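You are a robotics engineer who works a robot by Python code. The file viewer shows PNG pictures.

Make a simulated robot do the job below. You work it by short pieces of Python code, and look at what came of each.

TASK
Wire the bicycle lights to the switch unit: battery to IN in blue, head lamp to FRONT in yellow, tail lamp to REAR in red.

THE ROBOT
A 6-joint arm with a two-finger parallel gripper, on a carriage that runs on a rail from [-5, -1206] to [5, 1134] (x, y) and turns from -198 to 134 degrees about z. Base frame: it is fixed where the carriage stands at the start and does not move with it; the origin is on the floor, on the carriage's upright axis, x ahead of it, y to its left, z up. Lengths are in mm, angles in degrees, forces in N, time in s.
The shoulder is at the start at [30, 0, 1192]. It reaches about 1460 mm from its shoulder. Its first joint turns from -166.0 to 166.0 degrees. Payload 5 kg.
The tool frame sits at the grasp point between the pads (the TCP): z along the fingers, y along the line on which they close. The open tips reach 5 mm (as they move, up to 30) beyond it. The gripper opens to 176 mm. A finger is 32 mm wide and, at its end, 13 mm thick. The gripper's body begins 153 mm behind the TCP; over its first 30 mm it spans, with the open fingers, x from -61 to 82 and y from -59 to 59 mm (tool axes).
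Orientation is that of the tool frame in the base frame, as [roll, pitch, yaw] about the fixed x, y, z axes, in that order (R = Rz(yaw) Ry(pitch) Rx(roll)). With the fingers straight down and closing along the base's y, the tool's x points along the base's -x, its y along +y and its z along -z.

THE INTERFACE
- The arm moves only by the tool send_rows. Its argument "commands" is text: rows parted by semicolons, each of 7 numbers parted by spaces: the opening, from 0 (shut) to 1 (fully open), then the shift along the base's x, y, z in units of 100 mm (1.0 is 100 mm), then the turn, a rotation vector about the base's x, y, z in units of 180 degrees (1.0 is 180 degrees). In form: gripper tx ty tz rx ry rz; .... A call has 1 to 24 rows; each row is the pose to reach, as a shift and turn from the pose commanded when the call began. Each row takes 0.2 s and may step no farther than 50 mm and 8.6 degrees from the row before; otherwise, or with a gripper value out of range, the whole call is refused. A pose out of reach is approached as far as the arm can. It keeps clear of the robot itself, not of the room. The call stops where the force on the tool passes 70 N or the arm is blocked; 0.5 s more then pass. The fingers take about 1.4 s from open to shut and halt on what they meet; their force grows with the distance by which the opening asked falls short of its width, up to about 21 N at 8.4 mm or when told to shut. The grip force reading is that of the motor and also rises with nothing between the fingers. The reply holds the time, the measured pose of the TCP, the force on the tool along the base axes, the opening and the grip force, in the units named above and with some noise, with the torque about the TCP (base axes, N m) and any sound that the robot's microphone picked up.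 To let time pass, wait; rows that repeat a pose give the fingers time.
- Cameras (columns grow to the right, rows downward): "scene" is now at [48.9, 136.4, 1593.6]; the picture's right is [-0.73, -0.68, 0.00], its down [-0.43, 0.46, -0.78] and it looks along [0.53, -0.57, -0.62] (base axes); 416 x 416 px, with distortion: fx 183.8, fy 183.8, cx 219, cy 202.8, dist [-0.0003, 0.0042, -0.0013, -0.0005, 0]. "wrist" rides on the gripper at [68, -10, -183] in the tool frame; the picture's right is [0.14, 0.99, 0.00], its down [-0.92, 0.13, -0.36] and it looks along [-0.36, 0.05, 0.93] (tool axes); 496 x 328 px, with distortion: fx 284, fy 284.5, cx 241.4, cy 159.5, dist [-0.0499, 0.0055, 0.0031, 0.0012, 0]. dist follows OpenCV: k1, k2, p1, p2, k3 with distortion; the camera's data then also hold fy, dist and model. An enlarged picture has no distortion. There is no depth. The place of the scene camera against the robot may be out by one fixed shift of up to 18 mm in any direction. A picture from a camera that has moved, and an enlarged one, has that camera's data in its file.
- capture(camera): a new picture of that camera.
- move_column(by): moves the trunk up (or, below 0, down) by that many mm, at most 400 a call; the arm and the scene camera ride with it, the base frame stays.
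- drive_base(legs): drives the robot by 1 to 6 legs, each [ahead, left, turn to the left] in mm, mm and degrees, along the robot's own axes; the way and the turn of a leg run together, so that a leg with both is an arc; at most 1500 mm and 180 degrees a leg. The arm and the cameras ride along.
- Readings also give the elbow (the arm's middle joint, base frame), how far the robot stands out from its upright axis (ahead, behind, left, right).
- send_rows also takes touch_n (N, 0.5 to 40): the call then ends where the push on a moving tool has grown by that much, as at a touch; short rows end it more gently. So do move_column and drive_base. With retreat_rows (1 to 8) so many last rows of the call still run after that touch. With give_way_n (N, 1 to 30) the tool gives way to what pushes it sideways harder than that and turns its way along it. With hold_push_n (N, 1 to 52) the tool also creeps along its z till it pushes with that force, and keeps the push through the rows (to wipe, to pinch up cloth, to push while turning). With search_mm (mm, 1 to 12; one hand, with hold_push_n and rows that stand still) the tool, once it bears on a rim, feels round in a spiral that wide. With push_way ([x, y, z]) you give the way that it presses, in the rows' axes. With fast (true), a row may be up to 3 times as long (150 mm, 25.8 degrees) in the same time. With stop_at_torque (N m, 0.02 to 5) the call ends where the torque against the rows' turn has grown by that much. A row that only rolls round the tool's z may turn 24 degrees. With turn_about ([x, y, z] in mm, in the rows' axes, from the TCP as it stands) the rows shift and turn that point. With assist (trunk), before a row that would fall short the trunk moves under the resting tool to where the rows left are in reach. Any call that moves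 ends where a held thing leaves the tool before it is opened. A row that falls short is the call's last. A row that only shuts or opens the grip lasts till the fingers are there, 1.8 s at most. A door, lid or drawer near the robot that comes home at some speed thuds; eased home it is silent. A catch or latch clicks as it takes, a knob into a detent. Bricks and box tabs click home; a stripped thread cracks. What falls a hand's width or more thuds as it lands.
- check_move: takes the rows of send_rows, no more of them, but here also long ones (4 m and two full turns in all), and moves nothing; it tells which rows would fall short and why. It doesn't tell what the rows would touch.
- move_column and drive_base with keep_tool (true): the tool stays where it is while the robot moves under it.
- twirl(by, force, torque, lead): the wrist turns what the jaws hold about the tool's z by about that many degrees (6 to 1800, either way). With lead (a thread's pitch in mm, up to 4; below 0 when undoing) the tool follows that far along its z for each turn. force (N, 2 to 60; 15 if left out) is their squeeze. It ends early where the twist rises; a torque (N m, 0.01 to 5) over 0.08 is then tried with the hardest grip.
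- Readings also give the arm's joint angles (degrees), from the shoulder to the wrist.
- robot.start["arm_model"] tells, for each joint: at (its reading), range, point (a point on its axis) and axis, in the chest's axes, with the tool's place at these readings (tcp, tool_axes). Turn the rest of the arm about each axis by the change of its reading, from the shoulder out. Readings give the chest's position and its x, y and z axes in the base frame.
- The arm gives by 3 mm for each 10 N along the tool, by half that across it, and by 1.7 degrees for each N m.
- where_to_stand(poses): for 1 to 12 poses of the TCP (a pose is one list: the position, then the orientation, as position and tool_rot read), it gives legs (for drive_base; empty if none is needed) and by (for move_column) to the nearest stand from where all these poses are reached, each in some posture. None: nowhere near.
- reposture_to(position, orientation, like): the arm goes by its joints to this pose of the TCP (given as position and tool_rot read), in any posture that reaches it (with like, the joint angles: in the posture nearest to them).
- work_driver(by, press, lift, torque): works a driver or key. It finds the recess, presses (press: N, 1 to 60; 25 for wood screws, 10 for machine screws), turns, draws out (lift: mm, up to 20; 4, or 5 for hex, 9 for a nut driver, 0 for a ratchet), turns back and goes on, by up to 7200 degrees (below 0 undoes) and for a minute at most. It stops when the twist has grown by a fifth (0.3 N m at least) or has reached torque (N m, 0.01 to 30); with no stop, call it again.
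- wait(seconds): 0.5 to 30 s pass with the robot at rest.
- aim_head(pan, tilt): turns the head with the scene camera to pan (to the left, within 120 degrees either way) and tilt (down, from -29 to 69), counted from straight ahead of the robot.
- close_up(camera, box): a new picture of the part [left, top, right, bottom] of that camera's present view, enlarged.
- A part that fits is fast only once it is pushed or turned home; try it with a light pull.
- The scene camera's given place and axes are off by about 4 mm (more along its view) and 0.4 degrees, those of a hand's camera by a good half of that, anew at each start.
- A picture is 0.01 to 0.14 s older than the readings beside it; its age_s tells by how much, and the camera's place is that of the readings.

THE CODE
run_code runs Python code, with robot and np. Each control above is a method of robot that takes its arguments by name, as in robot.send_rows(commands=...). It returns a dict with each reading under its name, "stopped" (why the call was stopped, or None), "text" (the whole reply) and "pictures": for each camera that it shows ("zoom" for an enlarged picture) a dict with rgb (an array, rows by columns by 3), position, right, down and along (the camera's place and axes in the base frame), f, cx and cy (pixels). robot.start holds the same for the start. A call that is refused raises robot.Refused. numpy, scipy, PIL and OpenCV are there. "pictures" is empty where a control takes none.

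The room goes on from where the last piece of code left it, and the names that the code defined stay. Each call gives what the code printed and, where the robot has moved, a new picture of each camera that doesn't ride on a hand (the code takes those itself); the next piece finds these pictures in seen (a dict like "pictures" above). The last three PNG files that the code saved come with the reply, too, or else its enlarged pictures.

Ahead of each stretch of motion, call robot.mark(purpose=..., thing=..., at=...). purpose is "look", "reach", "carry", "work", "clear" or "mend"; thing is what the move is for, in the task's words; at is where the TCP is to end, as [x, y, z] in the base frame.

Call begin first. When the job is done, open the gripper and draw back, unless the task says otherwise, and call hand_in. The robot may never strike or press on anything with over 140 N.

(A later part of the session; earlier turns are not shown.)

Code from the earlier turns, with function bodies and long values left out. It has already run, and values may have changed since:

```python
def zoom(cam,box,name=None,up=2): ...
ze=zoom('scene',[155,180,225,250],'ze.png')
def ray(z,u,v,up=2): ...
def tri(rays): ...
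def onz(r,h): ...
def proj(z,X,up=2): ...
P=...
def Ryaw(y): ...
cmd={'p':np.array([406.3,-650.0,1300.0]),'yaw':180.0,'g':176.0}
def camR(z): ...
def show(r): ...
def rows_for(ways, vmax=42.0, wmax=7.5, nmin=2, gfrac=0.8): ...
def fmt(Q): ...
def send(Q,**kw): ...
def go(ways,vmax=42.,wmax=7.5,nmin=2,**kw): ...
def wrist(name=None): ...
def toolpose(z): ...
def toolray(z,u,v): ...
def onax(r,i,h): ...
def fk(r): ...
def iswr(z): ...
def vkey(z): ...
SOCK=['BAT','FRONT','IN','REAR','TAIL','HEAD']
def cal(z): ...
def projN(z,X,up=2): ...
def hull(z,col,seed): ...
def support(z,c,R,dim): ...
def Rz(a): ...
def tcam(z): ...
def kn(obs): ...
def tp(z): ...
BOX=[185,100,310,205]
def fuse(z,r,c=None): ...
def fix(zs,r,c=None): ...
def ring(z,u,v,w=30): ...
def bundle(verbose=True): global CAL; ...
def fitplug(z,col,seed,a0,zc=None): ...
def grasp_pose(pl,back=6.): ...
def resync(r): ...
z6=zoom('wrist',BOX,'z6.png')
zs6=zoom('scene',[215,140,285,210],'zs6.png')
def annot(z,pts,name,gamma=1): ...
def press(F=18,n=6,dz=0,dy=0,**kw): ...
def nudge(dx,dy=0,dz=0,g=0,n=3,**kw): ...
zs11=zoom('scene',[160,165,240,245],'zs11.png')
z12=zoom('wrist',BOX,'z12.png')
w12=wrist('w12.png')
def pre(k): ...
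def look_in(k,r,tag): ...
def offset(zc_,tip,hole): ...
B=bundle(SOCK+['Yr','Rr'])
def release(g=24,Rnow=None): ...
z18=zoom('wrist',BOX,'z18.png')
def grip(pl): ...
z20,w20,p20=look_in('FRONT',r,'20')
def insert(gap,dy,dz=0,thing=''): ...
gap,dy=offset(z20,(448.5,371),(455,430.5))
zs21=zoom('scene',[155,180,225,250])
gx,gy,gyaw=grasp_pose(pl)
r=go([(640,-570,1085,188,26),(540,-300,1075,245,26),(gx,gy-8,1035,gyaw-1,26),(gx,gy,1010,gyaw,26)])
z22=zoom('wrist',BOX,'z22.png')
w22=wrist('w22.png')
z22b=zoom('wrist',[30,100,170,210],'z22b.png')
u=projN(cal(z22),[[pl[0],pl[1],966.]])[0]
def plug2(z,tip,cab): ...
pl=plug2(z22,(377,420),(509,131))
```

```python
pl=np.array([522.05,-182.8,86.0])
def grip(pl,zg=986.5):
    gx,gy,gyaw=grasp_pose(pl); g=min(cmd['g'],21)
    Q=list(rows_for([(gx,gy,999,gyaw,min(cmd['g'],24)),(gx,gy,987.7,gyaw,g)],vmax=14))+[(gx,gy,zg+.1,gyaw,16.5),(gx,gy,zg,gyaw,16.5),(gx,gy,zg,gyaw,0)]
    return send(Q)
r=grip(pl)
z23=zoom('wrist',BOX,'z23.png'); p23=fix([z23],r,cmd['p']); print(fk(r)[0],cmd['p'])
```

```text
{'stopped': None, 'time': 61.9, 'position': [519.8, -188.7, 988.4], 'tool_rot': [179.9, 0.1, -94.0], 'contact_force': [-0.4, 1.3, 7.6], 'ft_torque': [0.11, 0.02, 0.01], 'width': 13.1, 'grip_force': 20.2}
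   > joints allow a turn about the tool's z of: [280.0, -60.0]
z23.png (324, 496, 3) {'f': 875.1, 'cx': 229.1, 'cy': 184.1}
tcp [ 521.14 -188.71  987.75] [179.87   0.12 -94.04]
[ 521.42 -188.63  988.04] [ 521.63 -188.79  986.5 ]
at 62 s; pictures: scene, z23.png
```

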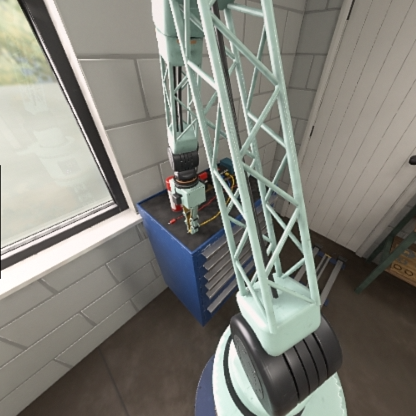

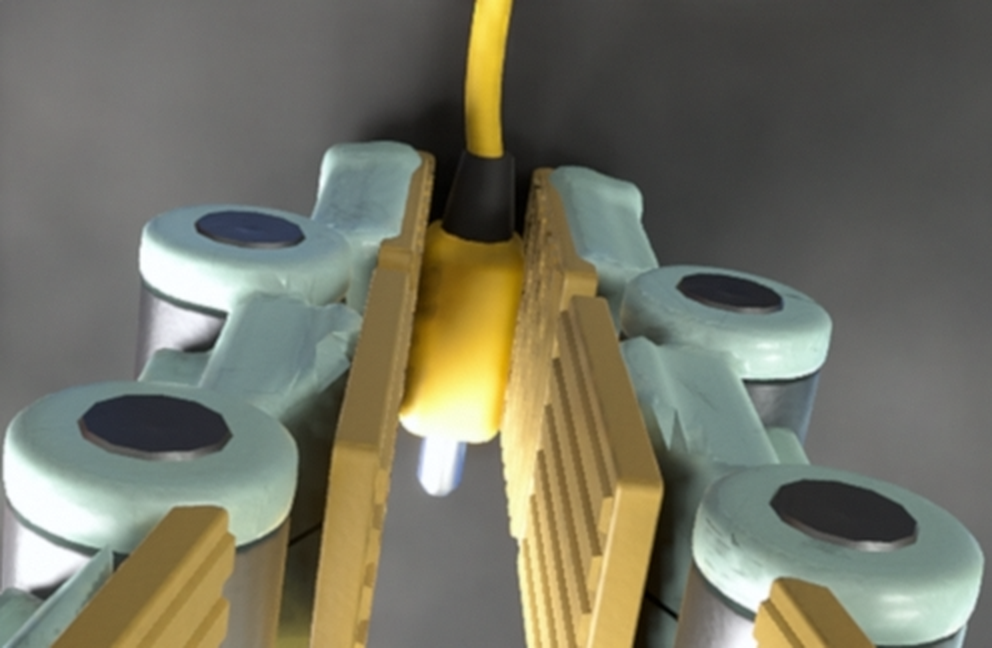

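```python
x,y,z=pre('HEAD'); z=1031.2
robot.mark(purpose='carry',thing="yellow plug to the head lamp's socket",at=[x,y,z])
r=go([(522,-193,1006,264,0),(550,-262,1042,235,0),(620,-335,1038,190,0),(x,y,z,179.7,0)],vmax=24)
z24,w24,p24=look_in('HEAD',r,'24'); print(fk(r)[0])
zs24=zoom('scene',[160,140,280,250],'zs24.png')
```

```text
{'stopped': None, 'time': 65.4, 'position': [666.2, -349.4, 1032.2], 'tool_rot': [179.8, 0.1, 179.7], 'contact_force': [-0.3, 0.7, -0.2], 'ft_torque': [0.03, -0.02, -0.02], 'width': 13.1, 'grip_force': 19.9}
   > joints allow a turn about the tool's z of: [200.0, -140.0]
None (324, 496, 3) {'f': 1673.2, 'cx': 244.6, 'cy': 56.1}
tcp [ 666.09 -349.77 1031.27] [179.87   0.12 179.63]
pred [451.66 420.35] cmd [ 665.83 -348.99 1031.2 ]
[ 665.86 -350.27 1031.26]
zs24.png (416, 416, 3) {'f': 636.4, 'cx': 204.3, 'cy': 234.6}
at 65 s; pictures: scene, w24.png, z24.png, zs24.png
```

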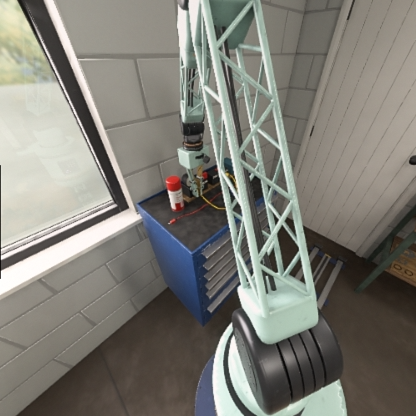

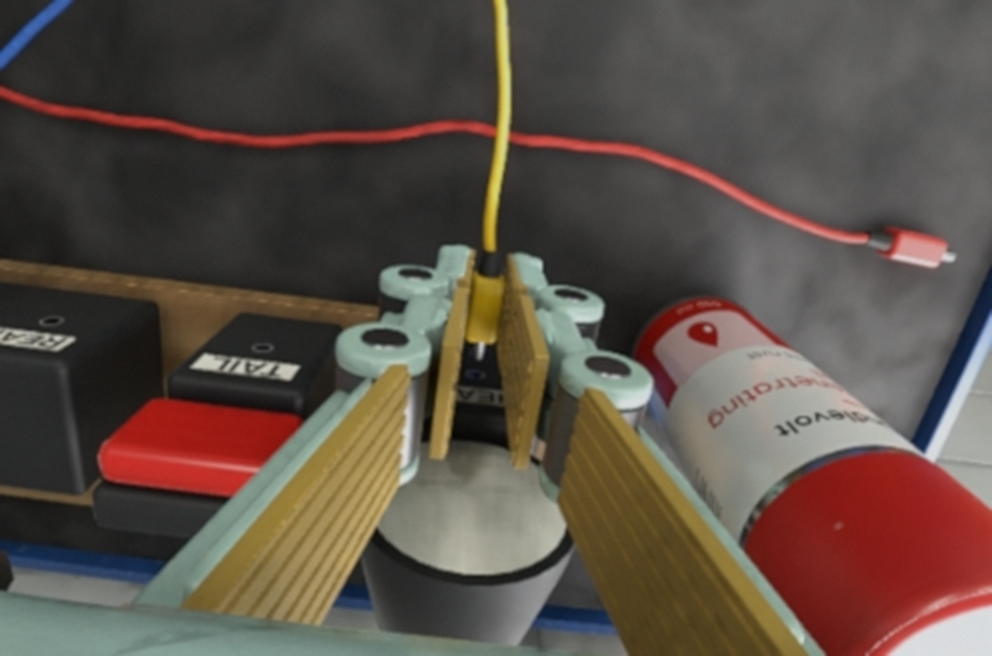

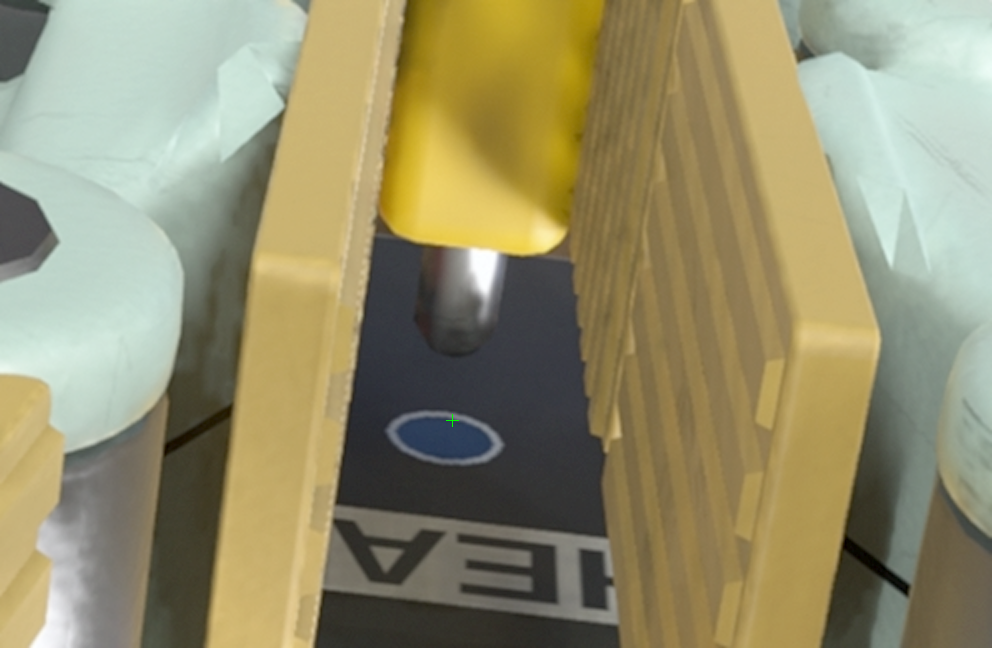

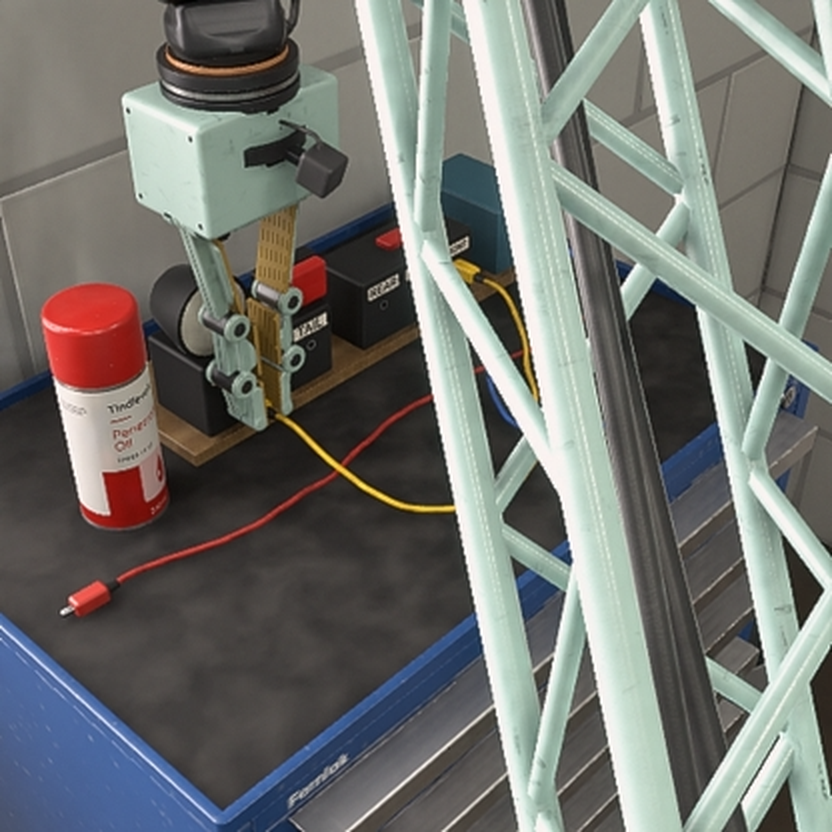

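```python
z24t=zoom('wrist',[0,130,160,236]); z24t['position']=z24['position']
for k in('TAIL','REAR'):
    u=projN(cal(z24t),[B[k]])[0]; o=ring(z24t,u[0]-3,u[1]+2,26); o=ring(z24t,o[1],o[2]-8,28); print(k,u,o[1:]); P[k].append(o)
annot(z24t,[P[k][-1][1:] for k in('TAIL','REAR')],'a.png')
P['HEAD'].append((z24,444.5,437.5)); P['FRONT'].append((z20,455,430.5))
gap,dy=offset(z24,(455,356),(444.5,437.5)); print(gap,dy)
r,ok=insert(gap,dy-0.1,0,"yellow plug into the head lamp's socket")
z25=zoom('wrist',BOX,'z25.png')
```

```text
None (324, 496, 3) {'f': 829.8, 'cx': 735.0, 'cy': 92.9}
TAIL [831.62 263.82] (820.6, 268.9)
REAR [186.96 187.55] (168.8, 188.4)
tip [-27.3    0.41  21.3 ] hole [-33.5    0.52  21.3 ]
6.1915617138379275 0.10450806302992888
{'stopped': None, 'time': 67.5, 'position': [680.6, -349.3, 1031.6], 'tool_rot': [179.8, -0.6, 179.7], 'contact_force': [-15.4, 1.3, 1.7], 'ft_torque': [0.04, 0.21, -0.01], 'width': 13.1, 'grip_force': 19.7}
   > joints allow a turn about the tool's z of: [200.0, -140.0]
   > heard: snap
fk [ 681.41 -348.35 1032.31] expected 681.7192676753314
{'stopped': None, 'time': 68.2, 'position': [680.3, -349.2, 1031.3], 'tool_rot': [179.8, 0.1, 179.9], 'contact_force': [2.9, 2.2, -2.4], 'ft_torque': [0.04, 0.01, 0.05], 'width': 13.1, 'grip_force': 19.9}
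   > mean force: [3.2, 0.42, -1.36]
   > joints allow a turn about the tool's z of: [200.0, -140.0]
fk [ 680.59 -348.43 1030.53] cmd [ 679.36 -348.83 1031.44]
z25.png (324, 496, 3) {'f': 875.1, 'cx': 229.1, 'cy': 184.1}
at 68 s; pictures: scene, a.png, z25.png
```

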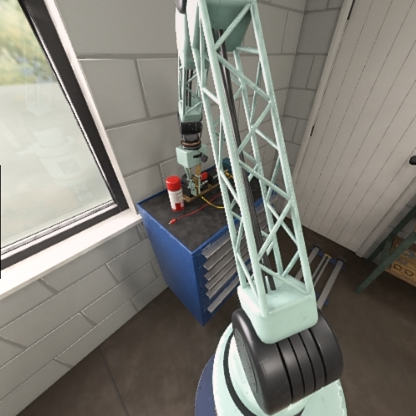

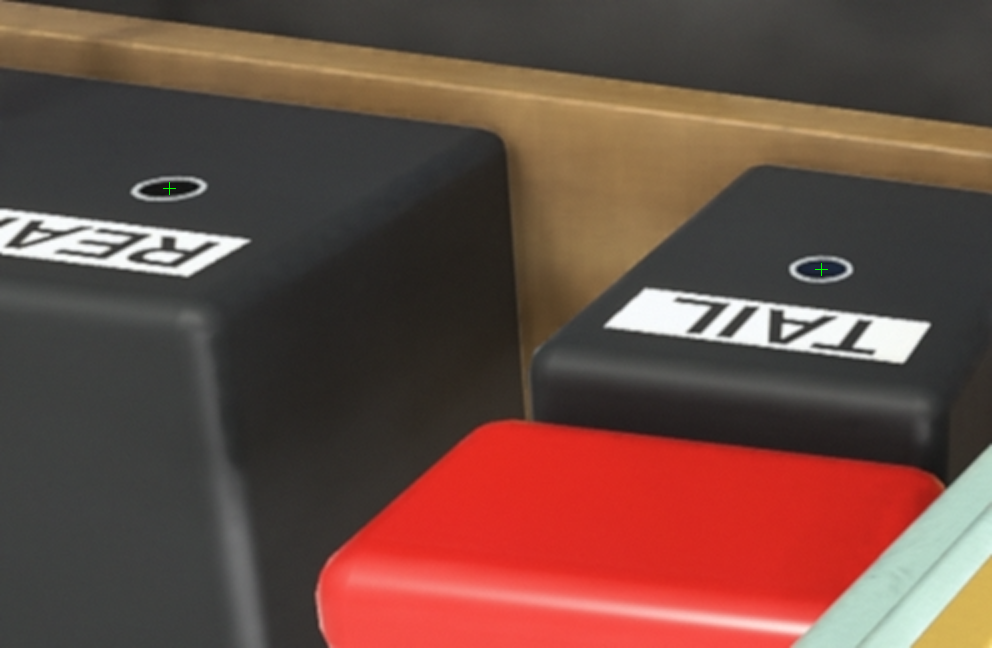

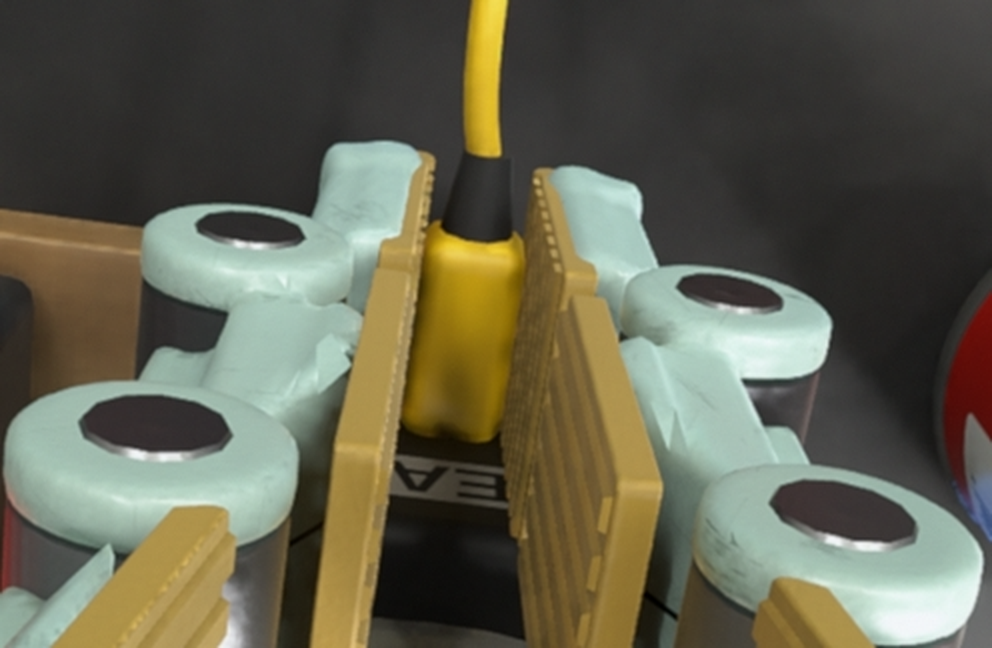

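```python
B=bundle(SOCK+['Rr'])
zs25=zoom('scene',[145,160,215,230])
cs=cal(zs25); th=np.linspace(0,2*np.pi,24,endpoint=False)
c0=onz(ray(cal(ze),273,325),959.6); print(c0, 'r',np.linalg.norm(onz(ray(cal(ze),197,332),962)-onz(ray(cal(ze),350,312),962))/2)
p,d=ray(cal(zs11),134,147); t=((c0-p)[:2]@d[:2])/(d[:2]@d[:2]); top=p+t*d; print('top',top)
pts=np.vstack([projN(cs,np.c_[c0[0]+29*np.cos(th),c0[1]+29*np.sin(th),np.full(24,h)]) for h in(959.6,top[2])])
annot(zs25,pts,'a.png')
# underside of the gripper body, from the scene picture at the blue regrip
T,R=toolpose(z6); pts=projN(cal(zs6),[T+R@np.array([a,b,-153]) for a in(-61,61) for b in(-59,59)]); annot(zs6,pts,'b.png')
print(onz(ray(cal(w24),700,296),962),onz(ray(cal(w12),256,330),962),onz(ray(cal(w12),180,255),962),onz(ray(cal(w22),75,93),962))
```

```text
cost 22.3 117 wrist [-0.78 -1.12 -1.45  0.05  0.05  0.11] [0.43 0.67 1.49 0.1  0.09 0.08] scene [-3.48 10.4  -7.26 -0.44  0.02 -0.02] 
zo,zc,hw,zs,zp [   3.06   28.33   15.75 1009.85  966.65] [1.55 1.95 0.26 1.71 1.74]
BAT [ 696.59 -704.02 1009.94] [0.51 0.41 1.72]
FRONT [ 697.21 -609.1  1009.72] [0.47 0.34 1.72]
IN [ 697.72 -564.02 1009.74] [0.45 0.37 1.71]
REAR [ 697.7  -519.29 1010.09] [0.45 0.41 1.7 ]
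TAIL [ 698.24 -434.31 1009.94] [0.47 0.38 1.71]
HEAD [ 698.97 -349.04 1009.69] [0.53 0.43 1.73]
Rr [ 602.5  -660.5   966.56] [0.45 0.39 1.79]
None (416, 416, 3) {'f': 1091.8, 'cx': 439.4, 'cy': 254.0}
[ 703.08 -241.31  959.6 ] r 33.2168542402576
top [ 702.84 -241.71 1132.26]
[ 668.79 -246.54  962.  ] [ 665.3  -242.86  962.  ] [ 698.3  -272.81  962.  ] [ 697.81 -204.25  962.  ]
at 68 s; pictures: a.png, b.png
```

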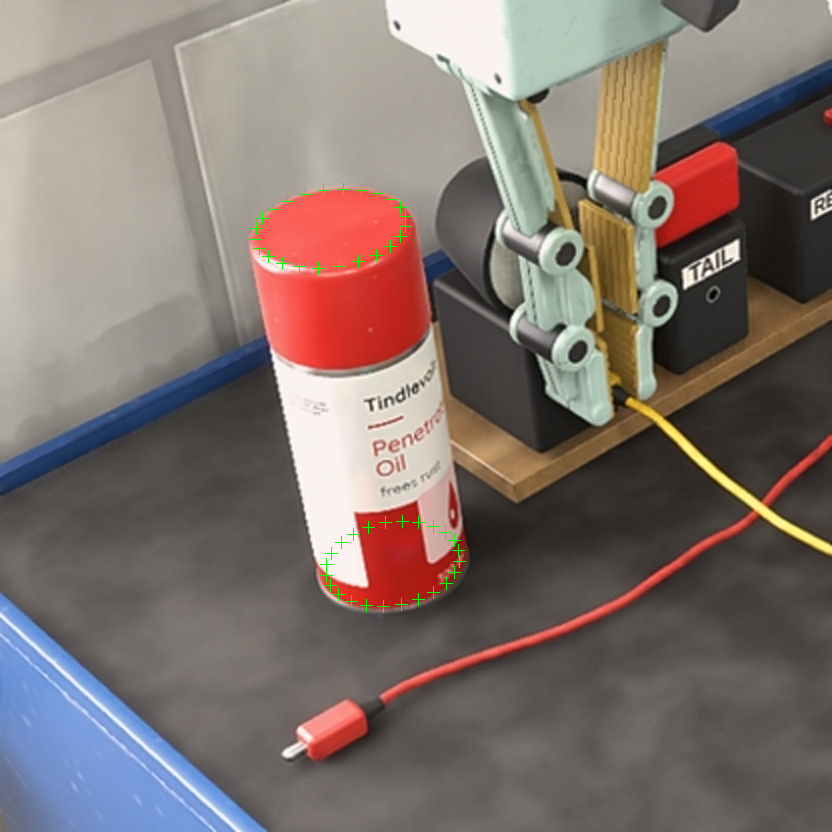

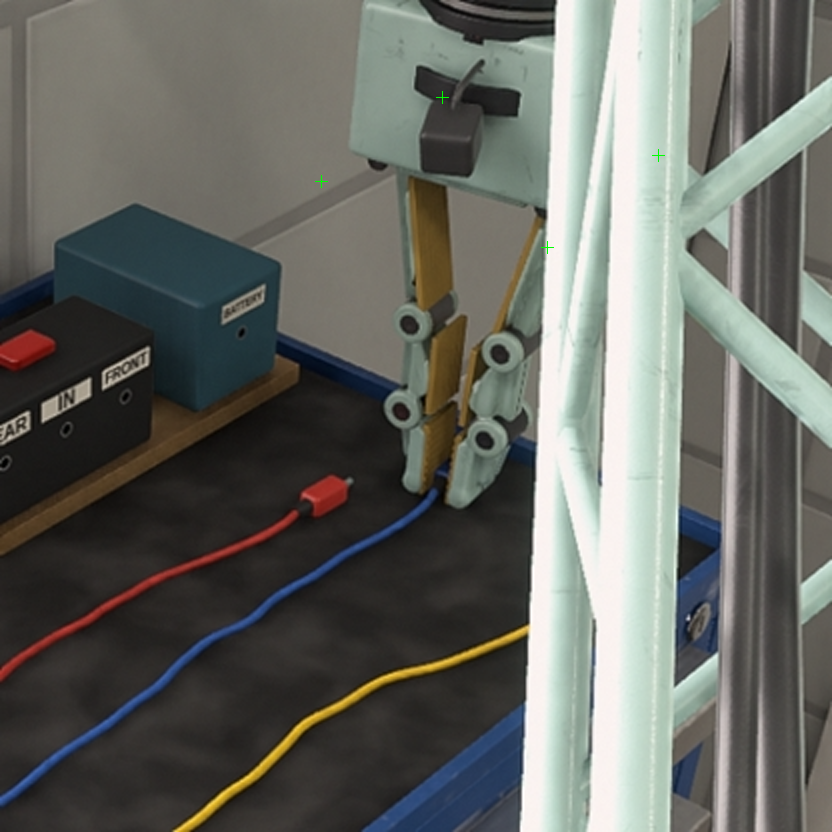

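```python
plr=plug2(z22b,(516,332),(589,49)); plr[2]-=0.7
robot.mark(purpose='clear',thing="yellow plug in the head lamp",at=list(cmd['p']+[-6,0,26]))
r=release(24)
gx,gy,gyaw=grasp_pose(plr)
robot.mark(purpose='reach',thing="red lead's first plug",at=[gx,gy,987])
r=go([(625,-330,1070,198,24),(592,-250,1062,232,24),(618,-174,1032,gyaw-4,24),(gx,gy,1010,gyaw,24)])
z26=zoom('wrist',BOX,'z26.png'); w26=wrist('w26.png'); p26=fix([z26,w26],r,cmd['p']); print(fk(r)[0],cmd)
zs26=zoom('scene',[145,130,275,250],'zs26.png')
```

```text
[ 629.06 -156.32   87.5 ] len 45.7
{'stopped': None, 'time': 70.1, 'position': [672.1, -350.5, 1055.7], 'tool_rot': [179.9, 0.4, 179.8], 'contact_force': [-0.1, 0.4, -0.3], 'ft_torque': [0.0, 0.07, -0.03], 'width': 23.7, 'grip_force': 0.1}
   > joints allow a turn about the tool's z of: [200.0, -140.0]
fk-cmd [-1.84 -0.08 -2.29]
{'stopped': None, 'time': 73.4, 'position': [629.2, -163.0, 1010.9], 'tool_rot': [179.6, -0.3, -93.1], 'contact_force': [0.1, 0.6, -0.2], 'ft_torque': [0.01, -0.03, 0.03], 'width': 23.7, 'grip_force': 0.1}
   > joints allow a turn about the tool's z of: [270.0, -70.0]
z26.png (324, 496, 3) {'f': 875.1, 'cx': 229.1, 'cy': 184.1}
tcp [ 628.54 -162.18 1010.15] [179.64  -0.2  -93.02]
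[ 627.72 -161.89 1010.04] {'p': array([ 628.73, -162.32, 1010.  ]), 'yaw': np.float64(266.798565585561), 'g': np.float64(24.0)}
zs26.png (416, 416, 3) {'f': 587.5, 'cx': 236.5, 'cy': 248.5}
at 73 s; pictures: scene, z26.png, w26.png, zs26.png
```

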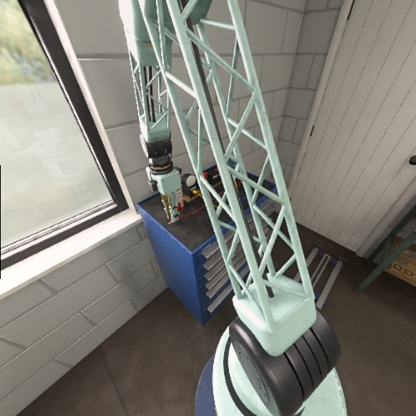

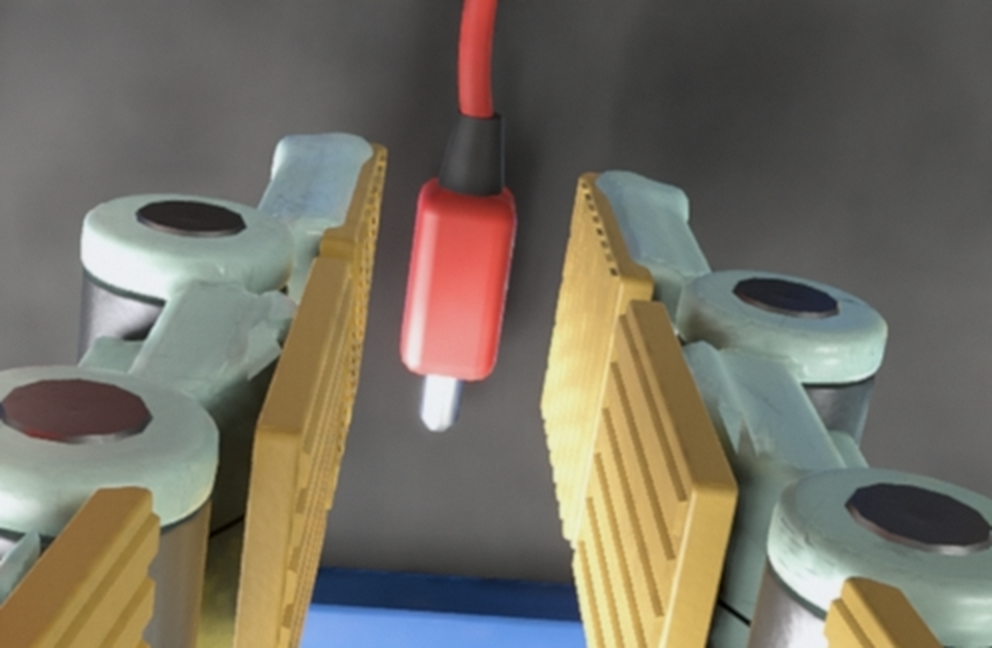

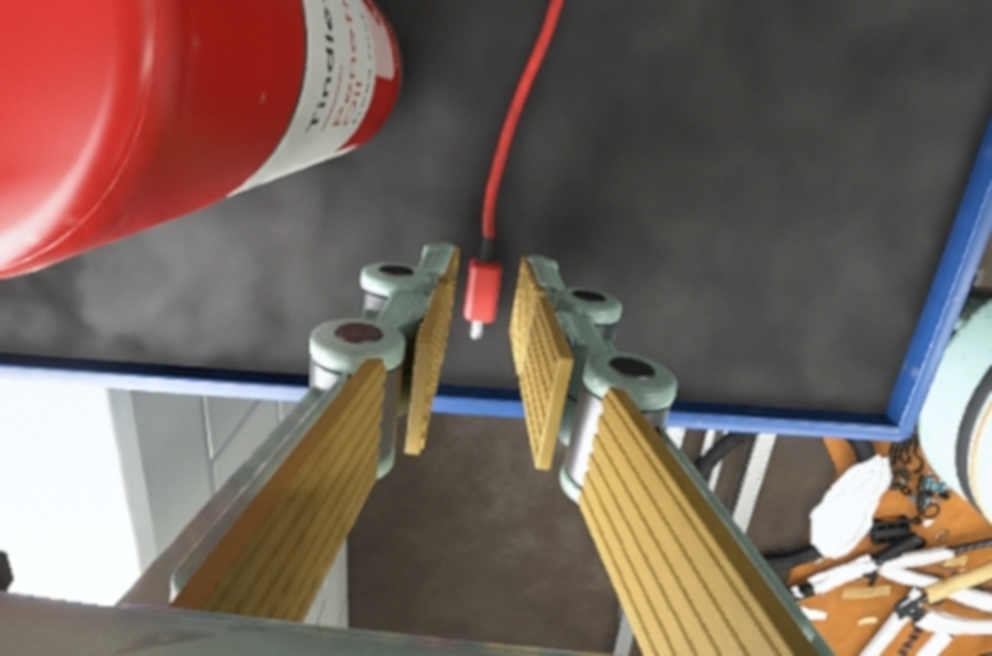

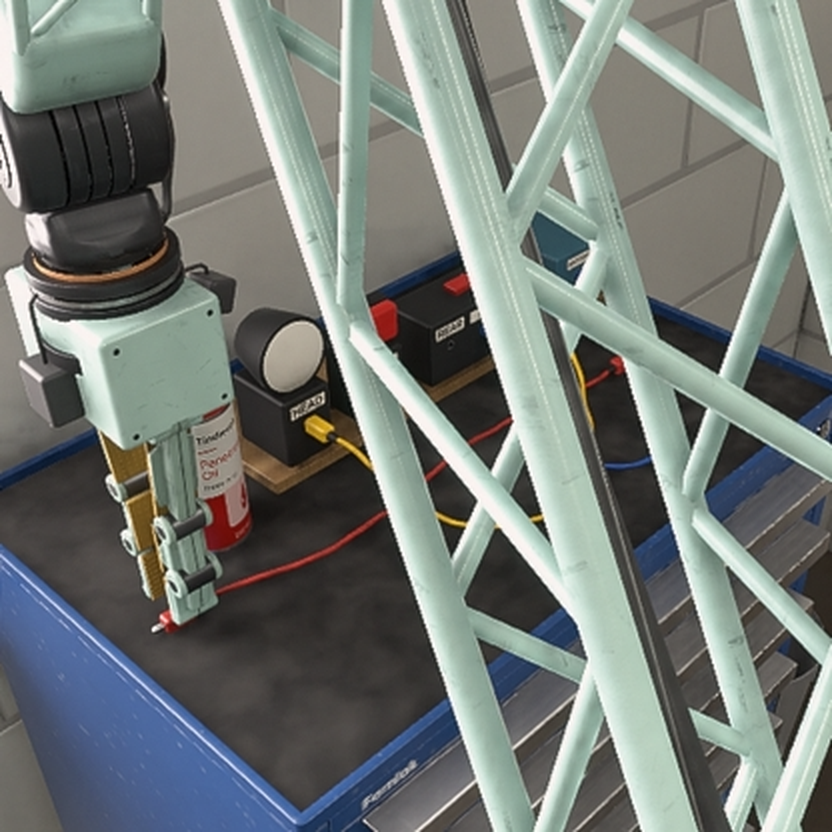

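```python
pl=plug2(z26,(438,431),(478,115)); pl[2]-=0.7
print('sill',onz(ray(cal(w26),110,390),1000),onz(ray(cal(w26),110,390),900))
r=grip(pl,987.4)
z27=zoom('wrist',BOX,'z27.png'); w27=wrist('w27.png'); p27=fix([z27],r,cmd['p']); print(fk(r)[0],cmd['p'])
```

```text
[ 629.08 -157.55   87.97] len 45.67
sill [ 772.68 -116.07 1000.  ] [842.38 -56.78 900.  ]
{'stopped': None, 'time': 75.3, 'position': [628.9, -164.7, 988.2], 'tool_rot': [179.8, 0.1, -92.6], 'contact_force': [-0.1, -0.2, 2.0], 'ft_torque': [0.03, 0.0, -0.01], 'width': 13.1, 'grip_force': 20.8}
   > joints allow a turn about the tool's z of: [270.0, -70.0]
z27.png (324, 496, 3) {'f': 875.1, 'cx': 229.1, 'cy': 184.1}
tcp [ 628.19 -163.74  988.01] [179.63   0.12 -92.64]
[ 627.92 -163.46  988.33] [ 628.79 -163.55  987.4 ]
at 75 s; pictures: scene, z27.png, w27.png
```

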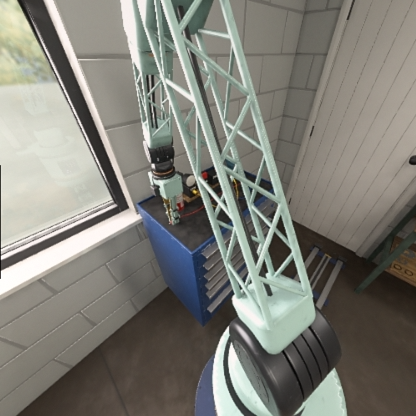

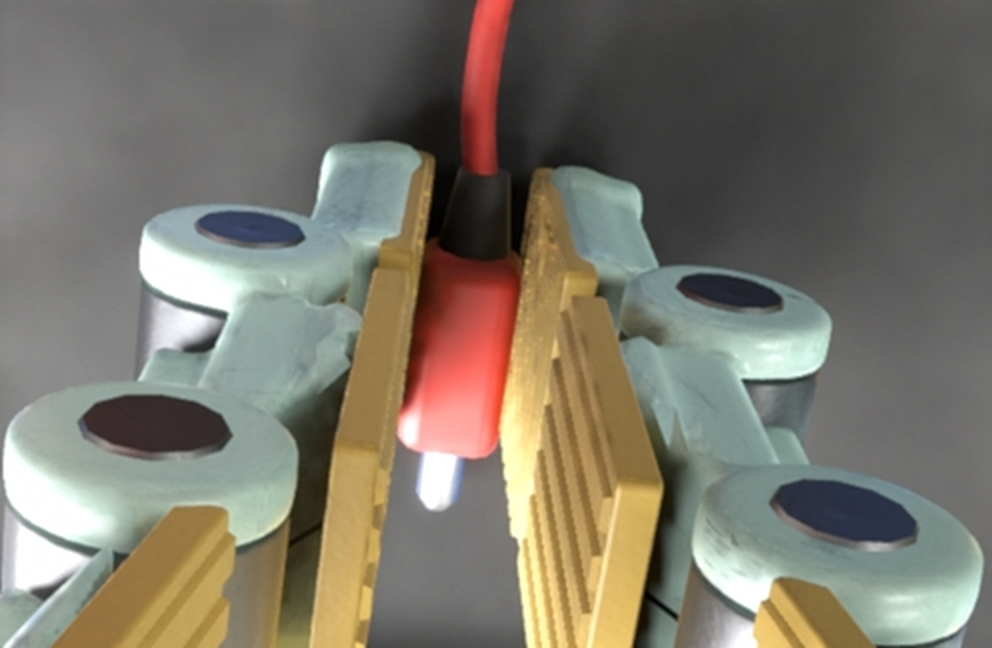

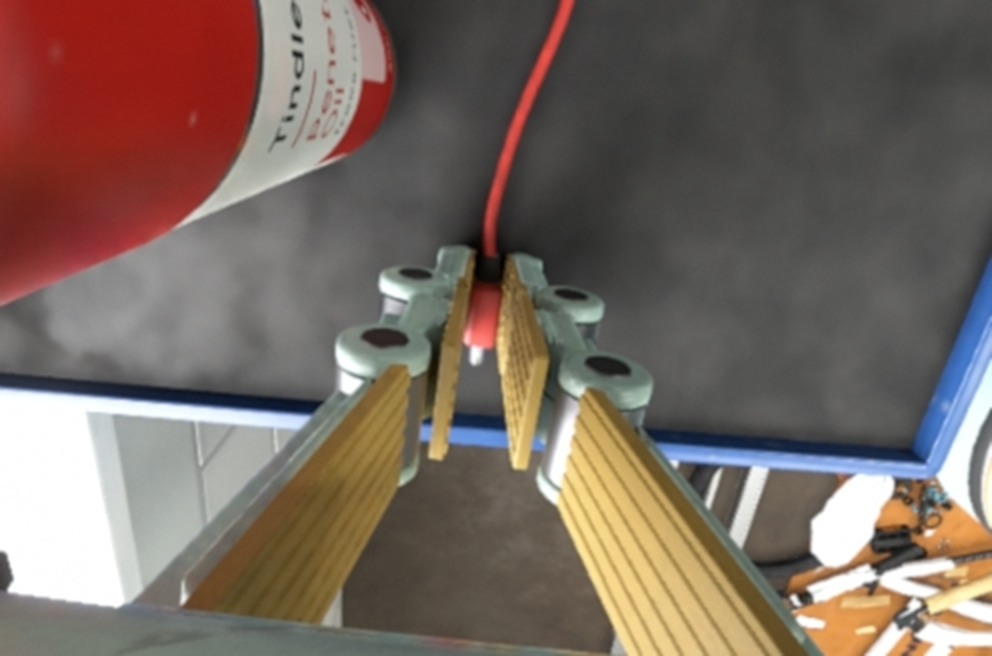

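```python
robot.mark(purpose='carry',thing="red lead, drawn out from under the blue and yellow cords",at=[622,-2,1030])
Q=rows_for([(628.5,-160,1006,267.3,0),(627,-130,1026,267.3,0),(622,-2,1030,262,0)],vmax=18)
print(robot.check_move(commands=fmt(Q))['text'])
r=send(Q)
zs28=zoom('scene',[130,130,275,260],'zs28.png'); zs28b=zoom('scene',[195,150,265,220],'zs28b.png'); z28=zoom('wrist',BOX,'z28.png')
```

```text
every row is in reach
{'stopped': None, 'time': 78.1, 'position': [621.9, -1.5, 1029.0], 'tool_rot': [179.6, 0.1, -98.0], 'contact_force': [-0.3, 0.0, -0.9], 'ft_torque': [-0.06, -0.01, 0.0], 'width': 13.1, 'grip_force': 20.4}
   > joints allow a turn about the tool's z of: [250.0, -90.0]
zs28.png (416, 416, 3) {'f': 527.0, 'cx': 255.0, 'cy': 230.0}
zs28b.png (416, 416, 3) {'f': 1091.8, 'cx': 142.5, 'cy': 313.4}
z28.png (324, 496, 3) {'f': 875.1, 'cx': 229.1, 'cy': 184.1}
at 78 s; pictures: scene, zs28.png, zs28b.png, z28.png
```

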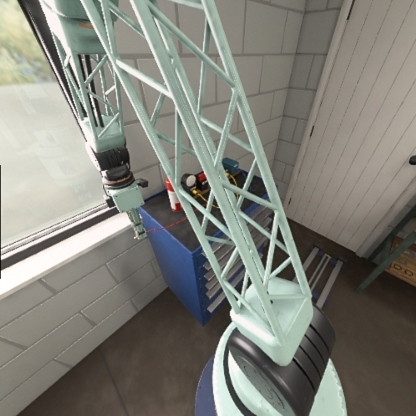

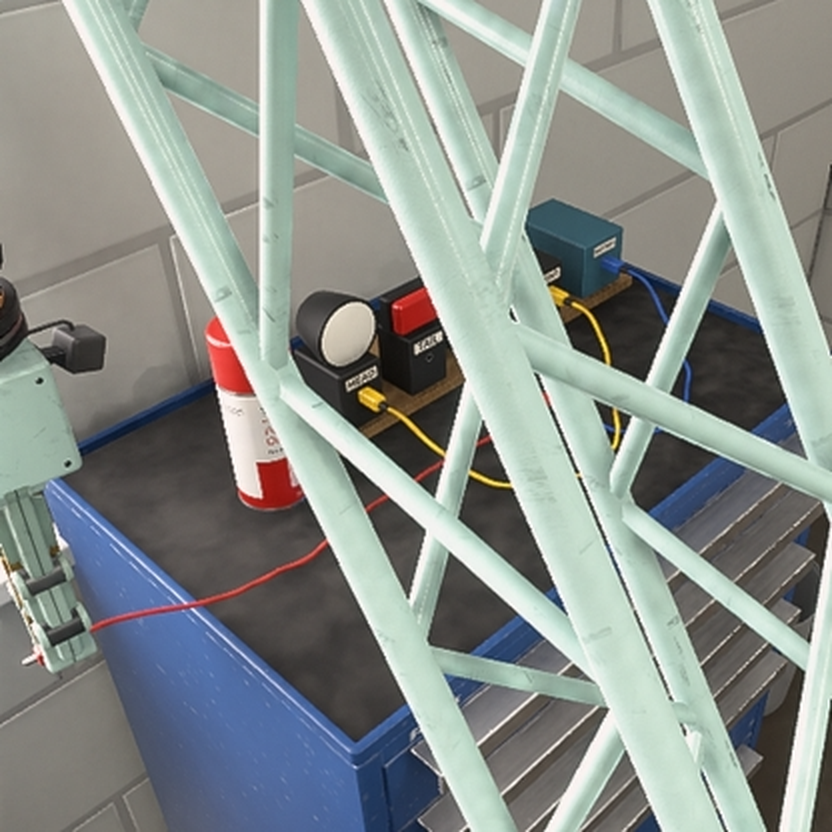

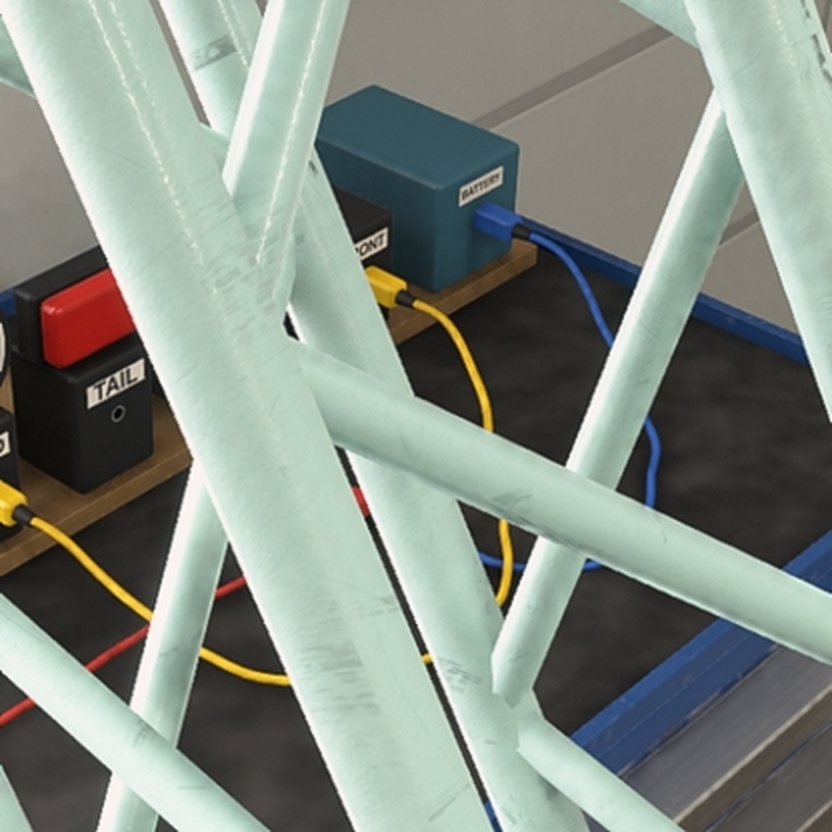

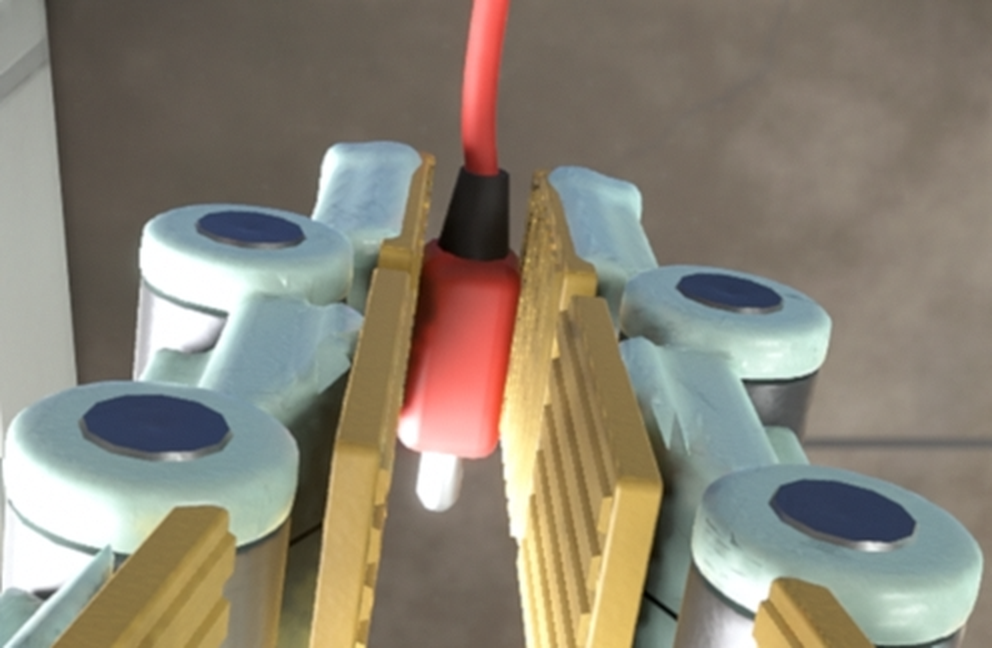

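```python
print(onz(ray(cal(zs28b),360,501),966.5))
x,y,z=pre('TAIL'); x-=2.2; z=1031.2
robot.mark(purpose='carry',thing="red plug to the tail lamp's socket",at=[x,y,z])
r=go([(560,-70,1055,235,0),(560,-190,1070,205,0),(605,-310,1075,188,0),(640,-412,1055,181,0),(x,y,z,179.7,0)],vmax=26)
z29,w29,p29=look_in('TAIL',r,'29'); print(fk(r)[0])
zs29=zoom('scene',[160,140,280,250],'zs29.png')
```

```text
[ 605.98 -505.78  966.5 ]
{'stopped': None, 'time': 83.1, 'position': [663.6, -435.4, 1031.4], 'tool_rot': [179.9, 0.0, 179.8], 'contact_force': [0.1, -0.1, 0.1], 'ft_torque': [0.01, -0.04, 0.0], 'width': 13.1, 'grip_force': 20.7}
   > joints allow a turn about the tool's z of: [200.0, -130.0]
None (324, 496, 3) {'f': 1673.2, 'cx': 244.6, 'cy': 56.1}
tcp [ 662.85 -434.74 1031.42] [179.97   0.12 179.82]
pred [442.24 460.5 ] cmd [ 663.45 -434.31 1031.2 ]
[ 662.02 -434.34 1031.31]
zs29.png (416, 416, 3) {'f': 636.4, 'cx': 204.3, 'cy': 234.6}
at 83 s; pictures: scene, w29.png, z29.png, zs29.png
```

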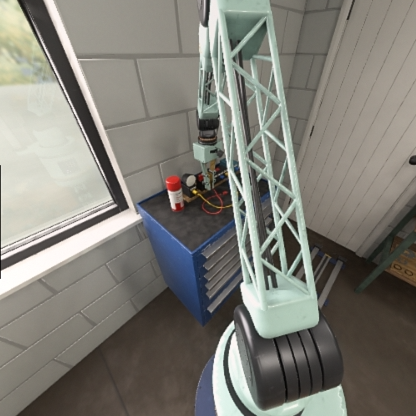

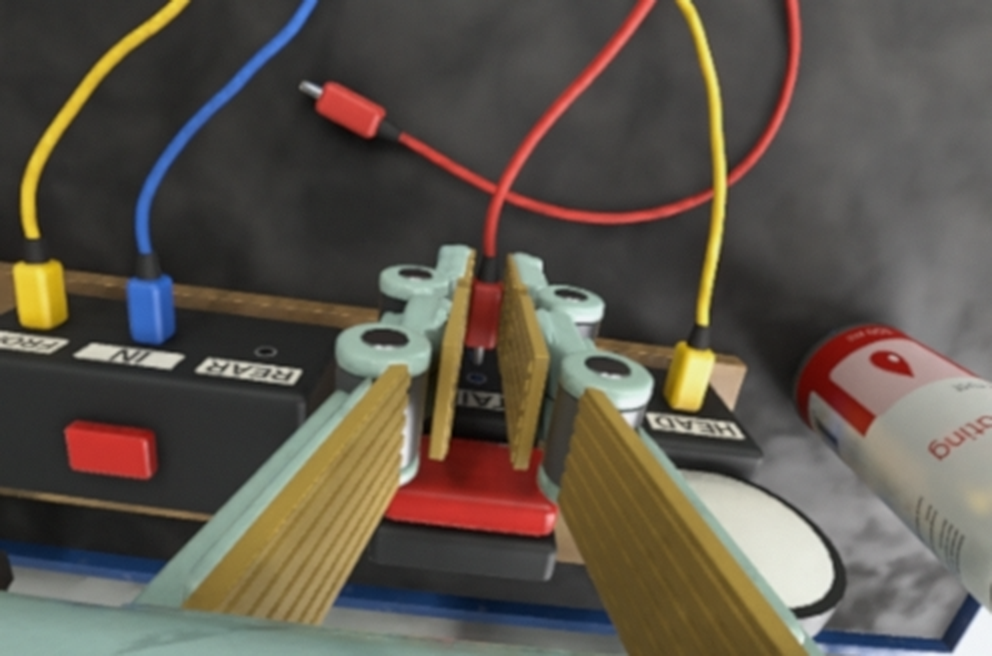

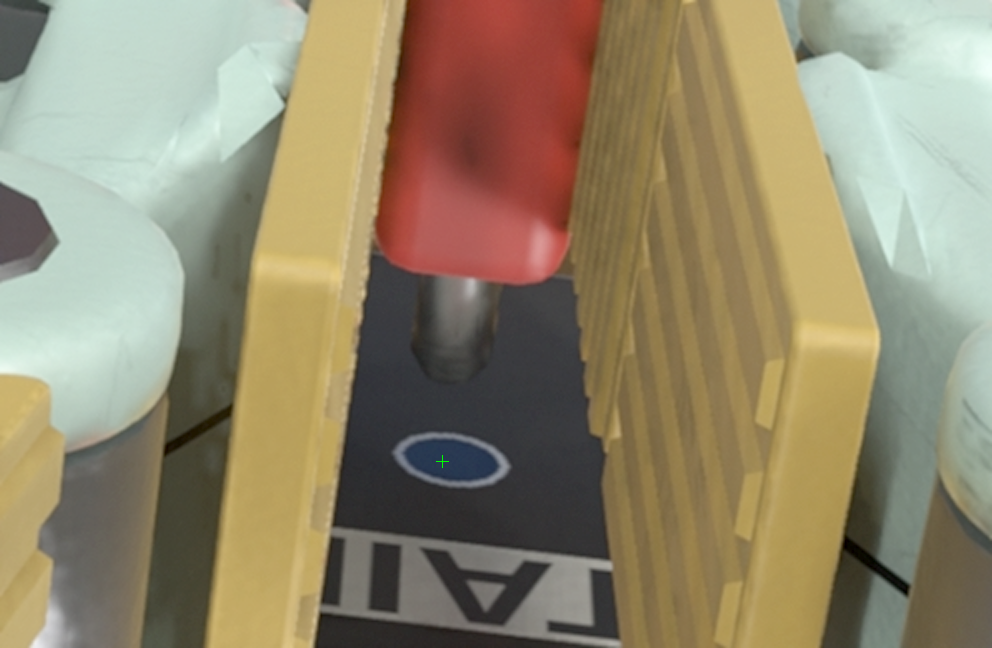

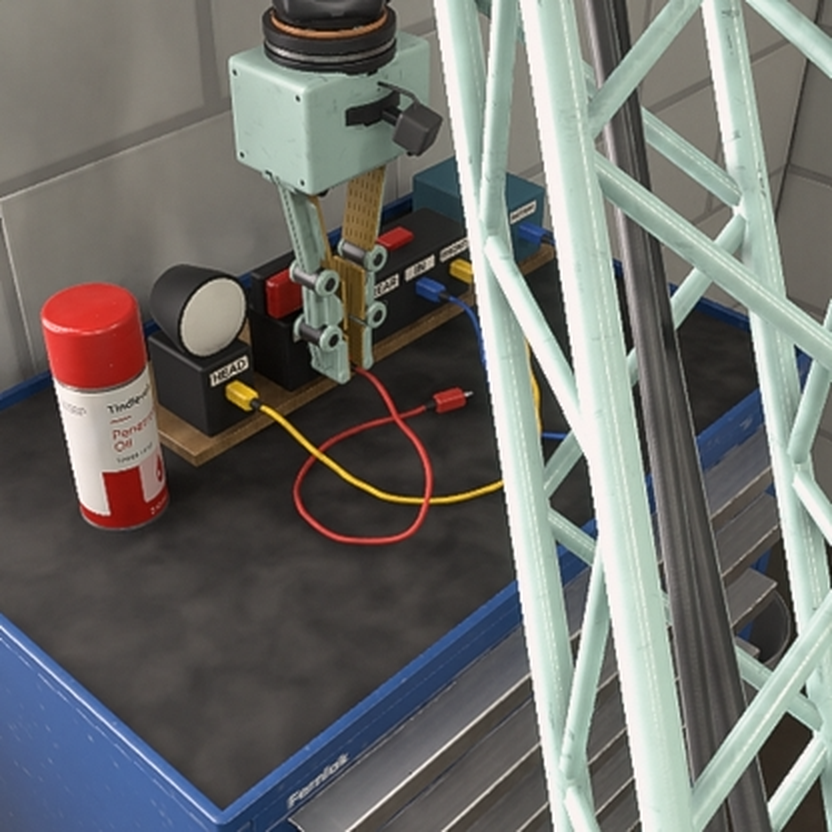

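```python
z29p=zoom('wrist',[120,20,230,92]); z29p['position']=z29['position']
gap,dy=offset(z29,(450,383),(451.5,459.5)); print(gap,dy)
r,ok=insert(gap,dy-0.15,0,"red plug into the tail lamp's socket")
z30=zoom('wrist',BOX,'z30.png'); z30p=zoom('wrist',[90,0,250,105],'z30p.png'); fix([z30,z30p],r)
zs30=zoom('scene',[190,155,260,225],'zs30.png')
```

```text
None (324, 496, 3) {'f': 1218.9, 'cx': 540.3, 'cy': 614.9}
tip [-29.29   0.25  21.3 ] hole [-35.03   1.12  21.3 ]
5.743891086642691 0.8731750705996628
{'stopped': None, 'time': 85.2, 'position': [677.7, -434.8, 1033.2], 'tool_rot': [180.0, -0.4, 179.8], 'contact_force': [-13.9, -0.1, 4.4], 'ft_torque': [-0.02, 0.11, -0.01], 'width': 12.8, 'grip_force': 20.3}
   > joints allow a turn about the tool's z of: [200.0, -140.0]
   > heard: snap
fk [ 677.63 -433.46 1032.98] expected 678.892059860698
{'stopped': None, 'time': 85.9, 'position': [677.5, -434.7, 1033.0], 'tool_rot': [-179.9, 0.1, 179.8], 'contact_force': [4.2, -1.2, -1.3], 'ft_torque': [-0.01, -0.08, -0.03], 'width': 12.8, 'grip_force': 21.2}
   > mean force: [2.97, -2.61, -0.6]
   > joints allow a turn about the tool's z of: [200.0, -140.0]
fk [ 678.31 -434.68 1032.91] cmd [ 677.13 -433.6  1031.8 ]
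z30.png (324, 496, 3) {'f': 875.1, 'cx': 229.1, 'cy': 184.1}
z30p.png (324, 496, 3) {'f': 829.8, 'cx': 464.7, 'cy': 483.7}
tcp [ 678.48 -434.58 1032.59] [-179.91    0.21  179.7 ]
zs30.png (416, 416, 3) {'f': 1091.8, 'cx': 172.2, 'cy': 283.7}
at 86 s; pictures: scene, z30.png, z30p.png, zs30.png
```

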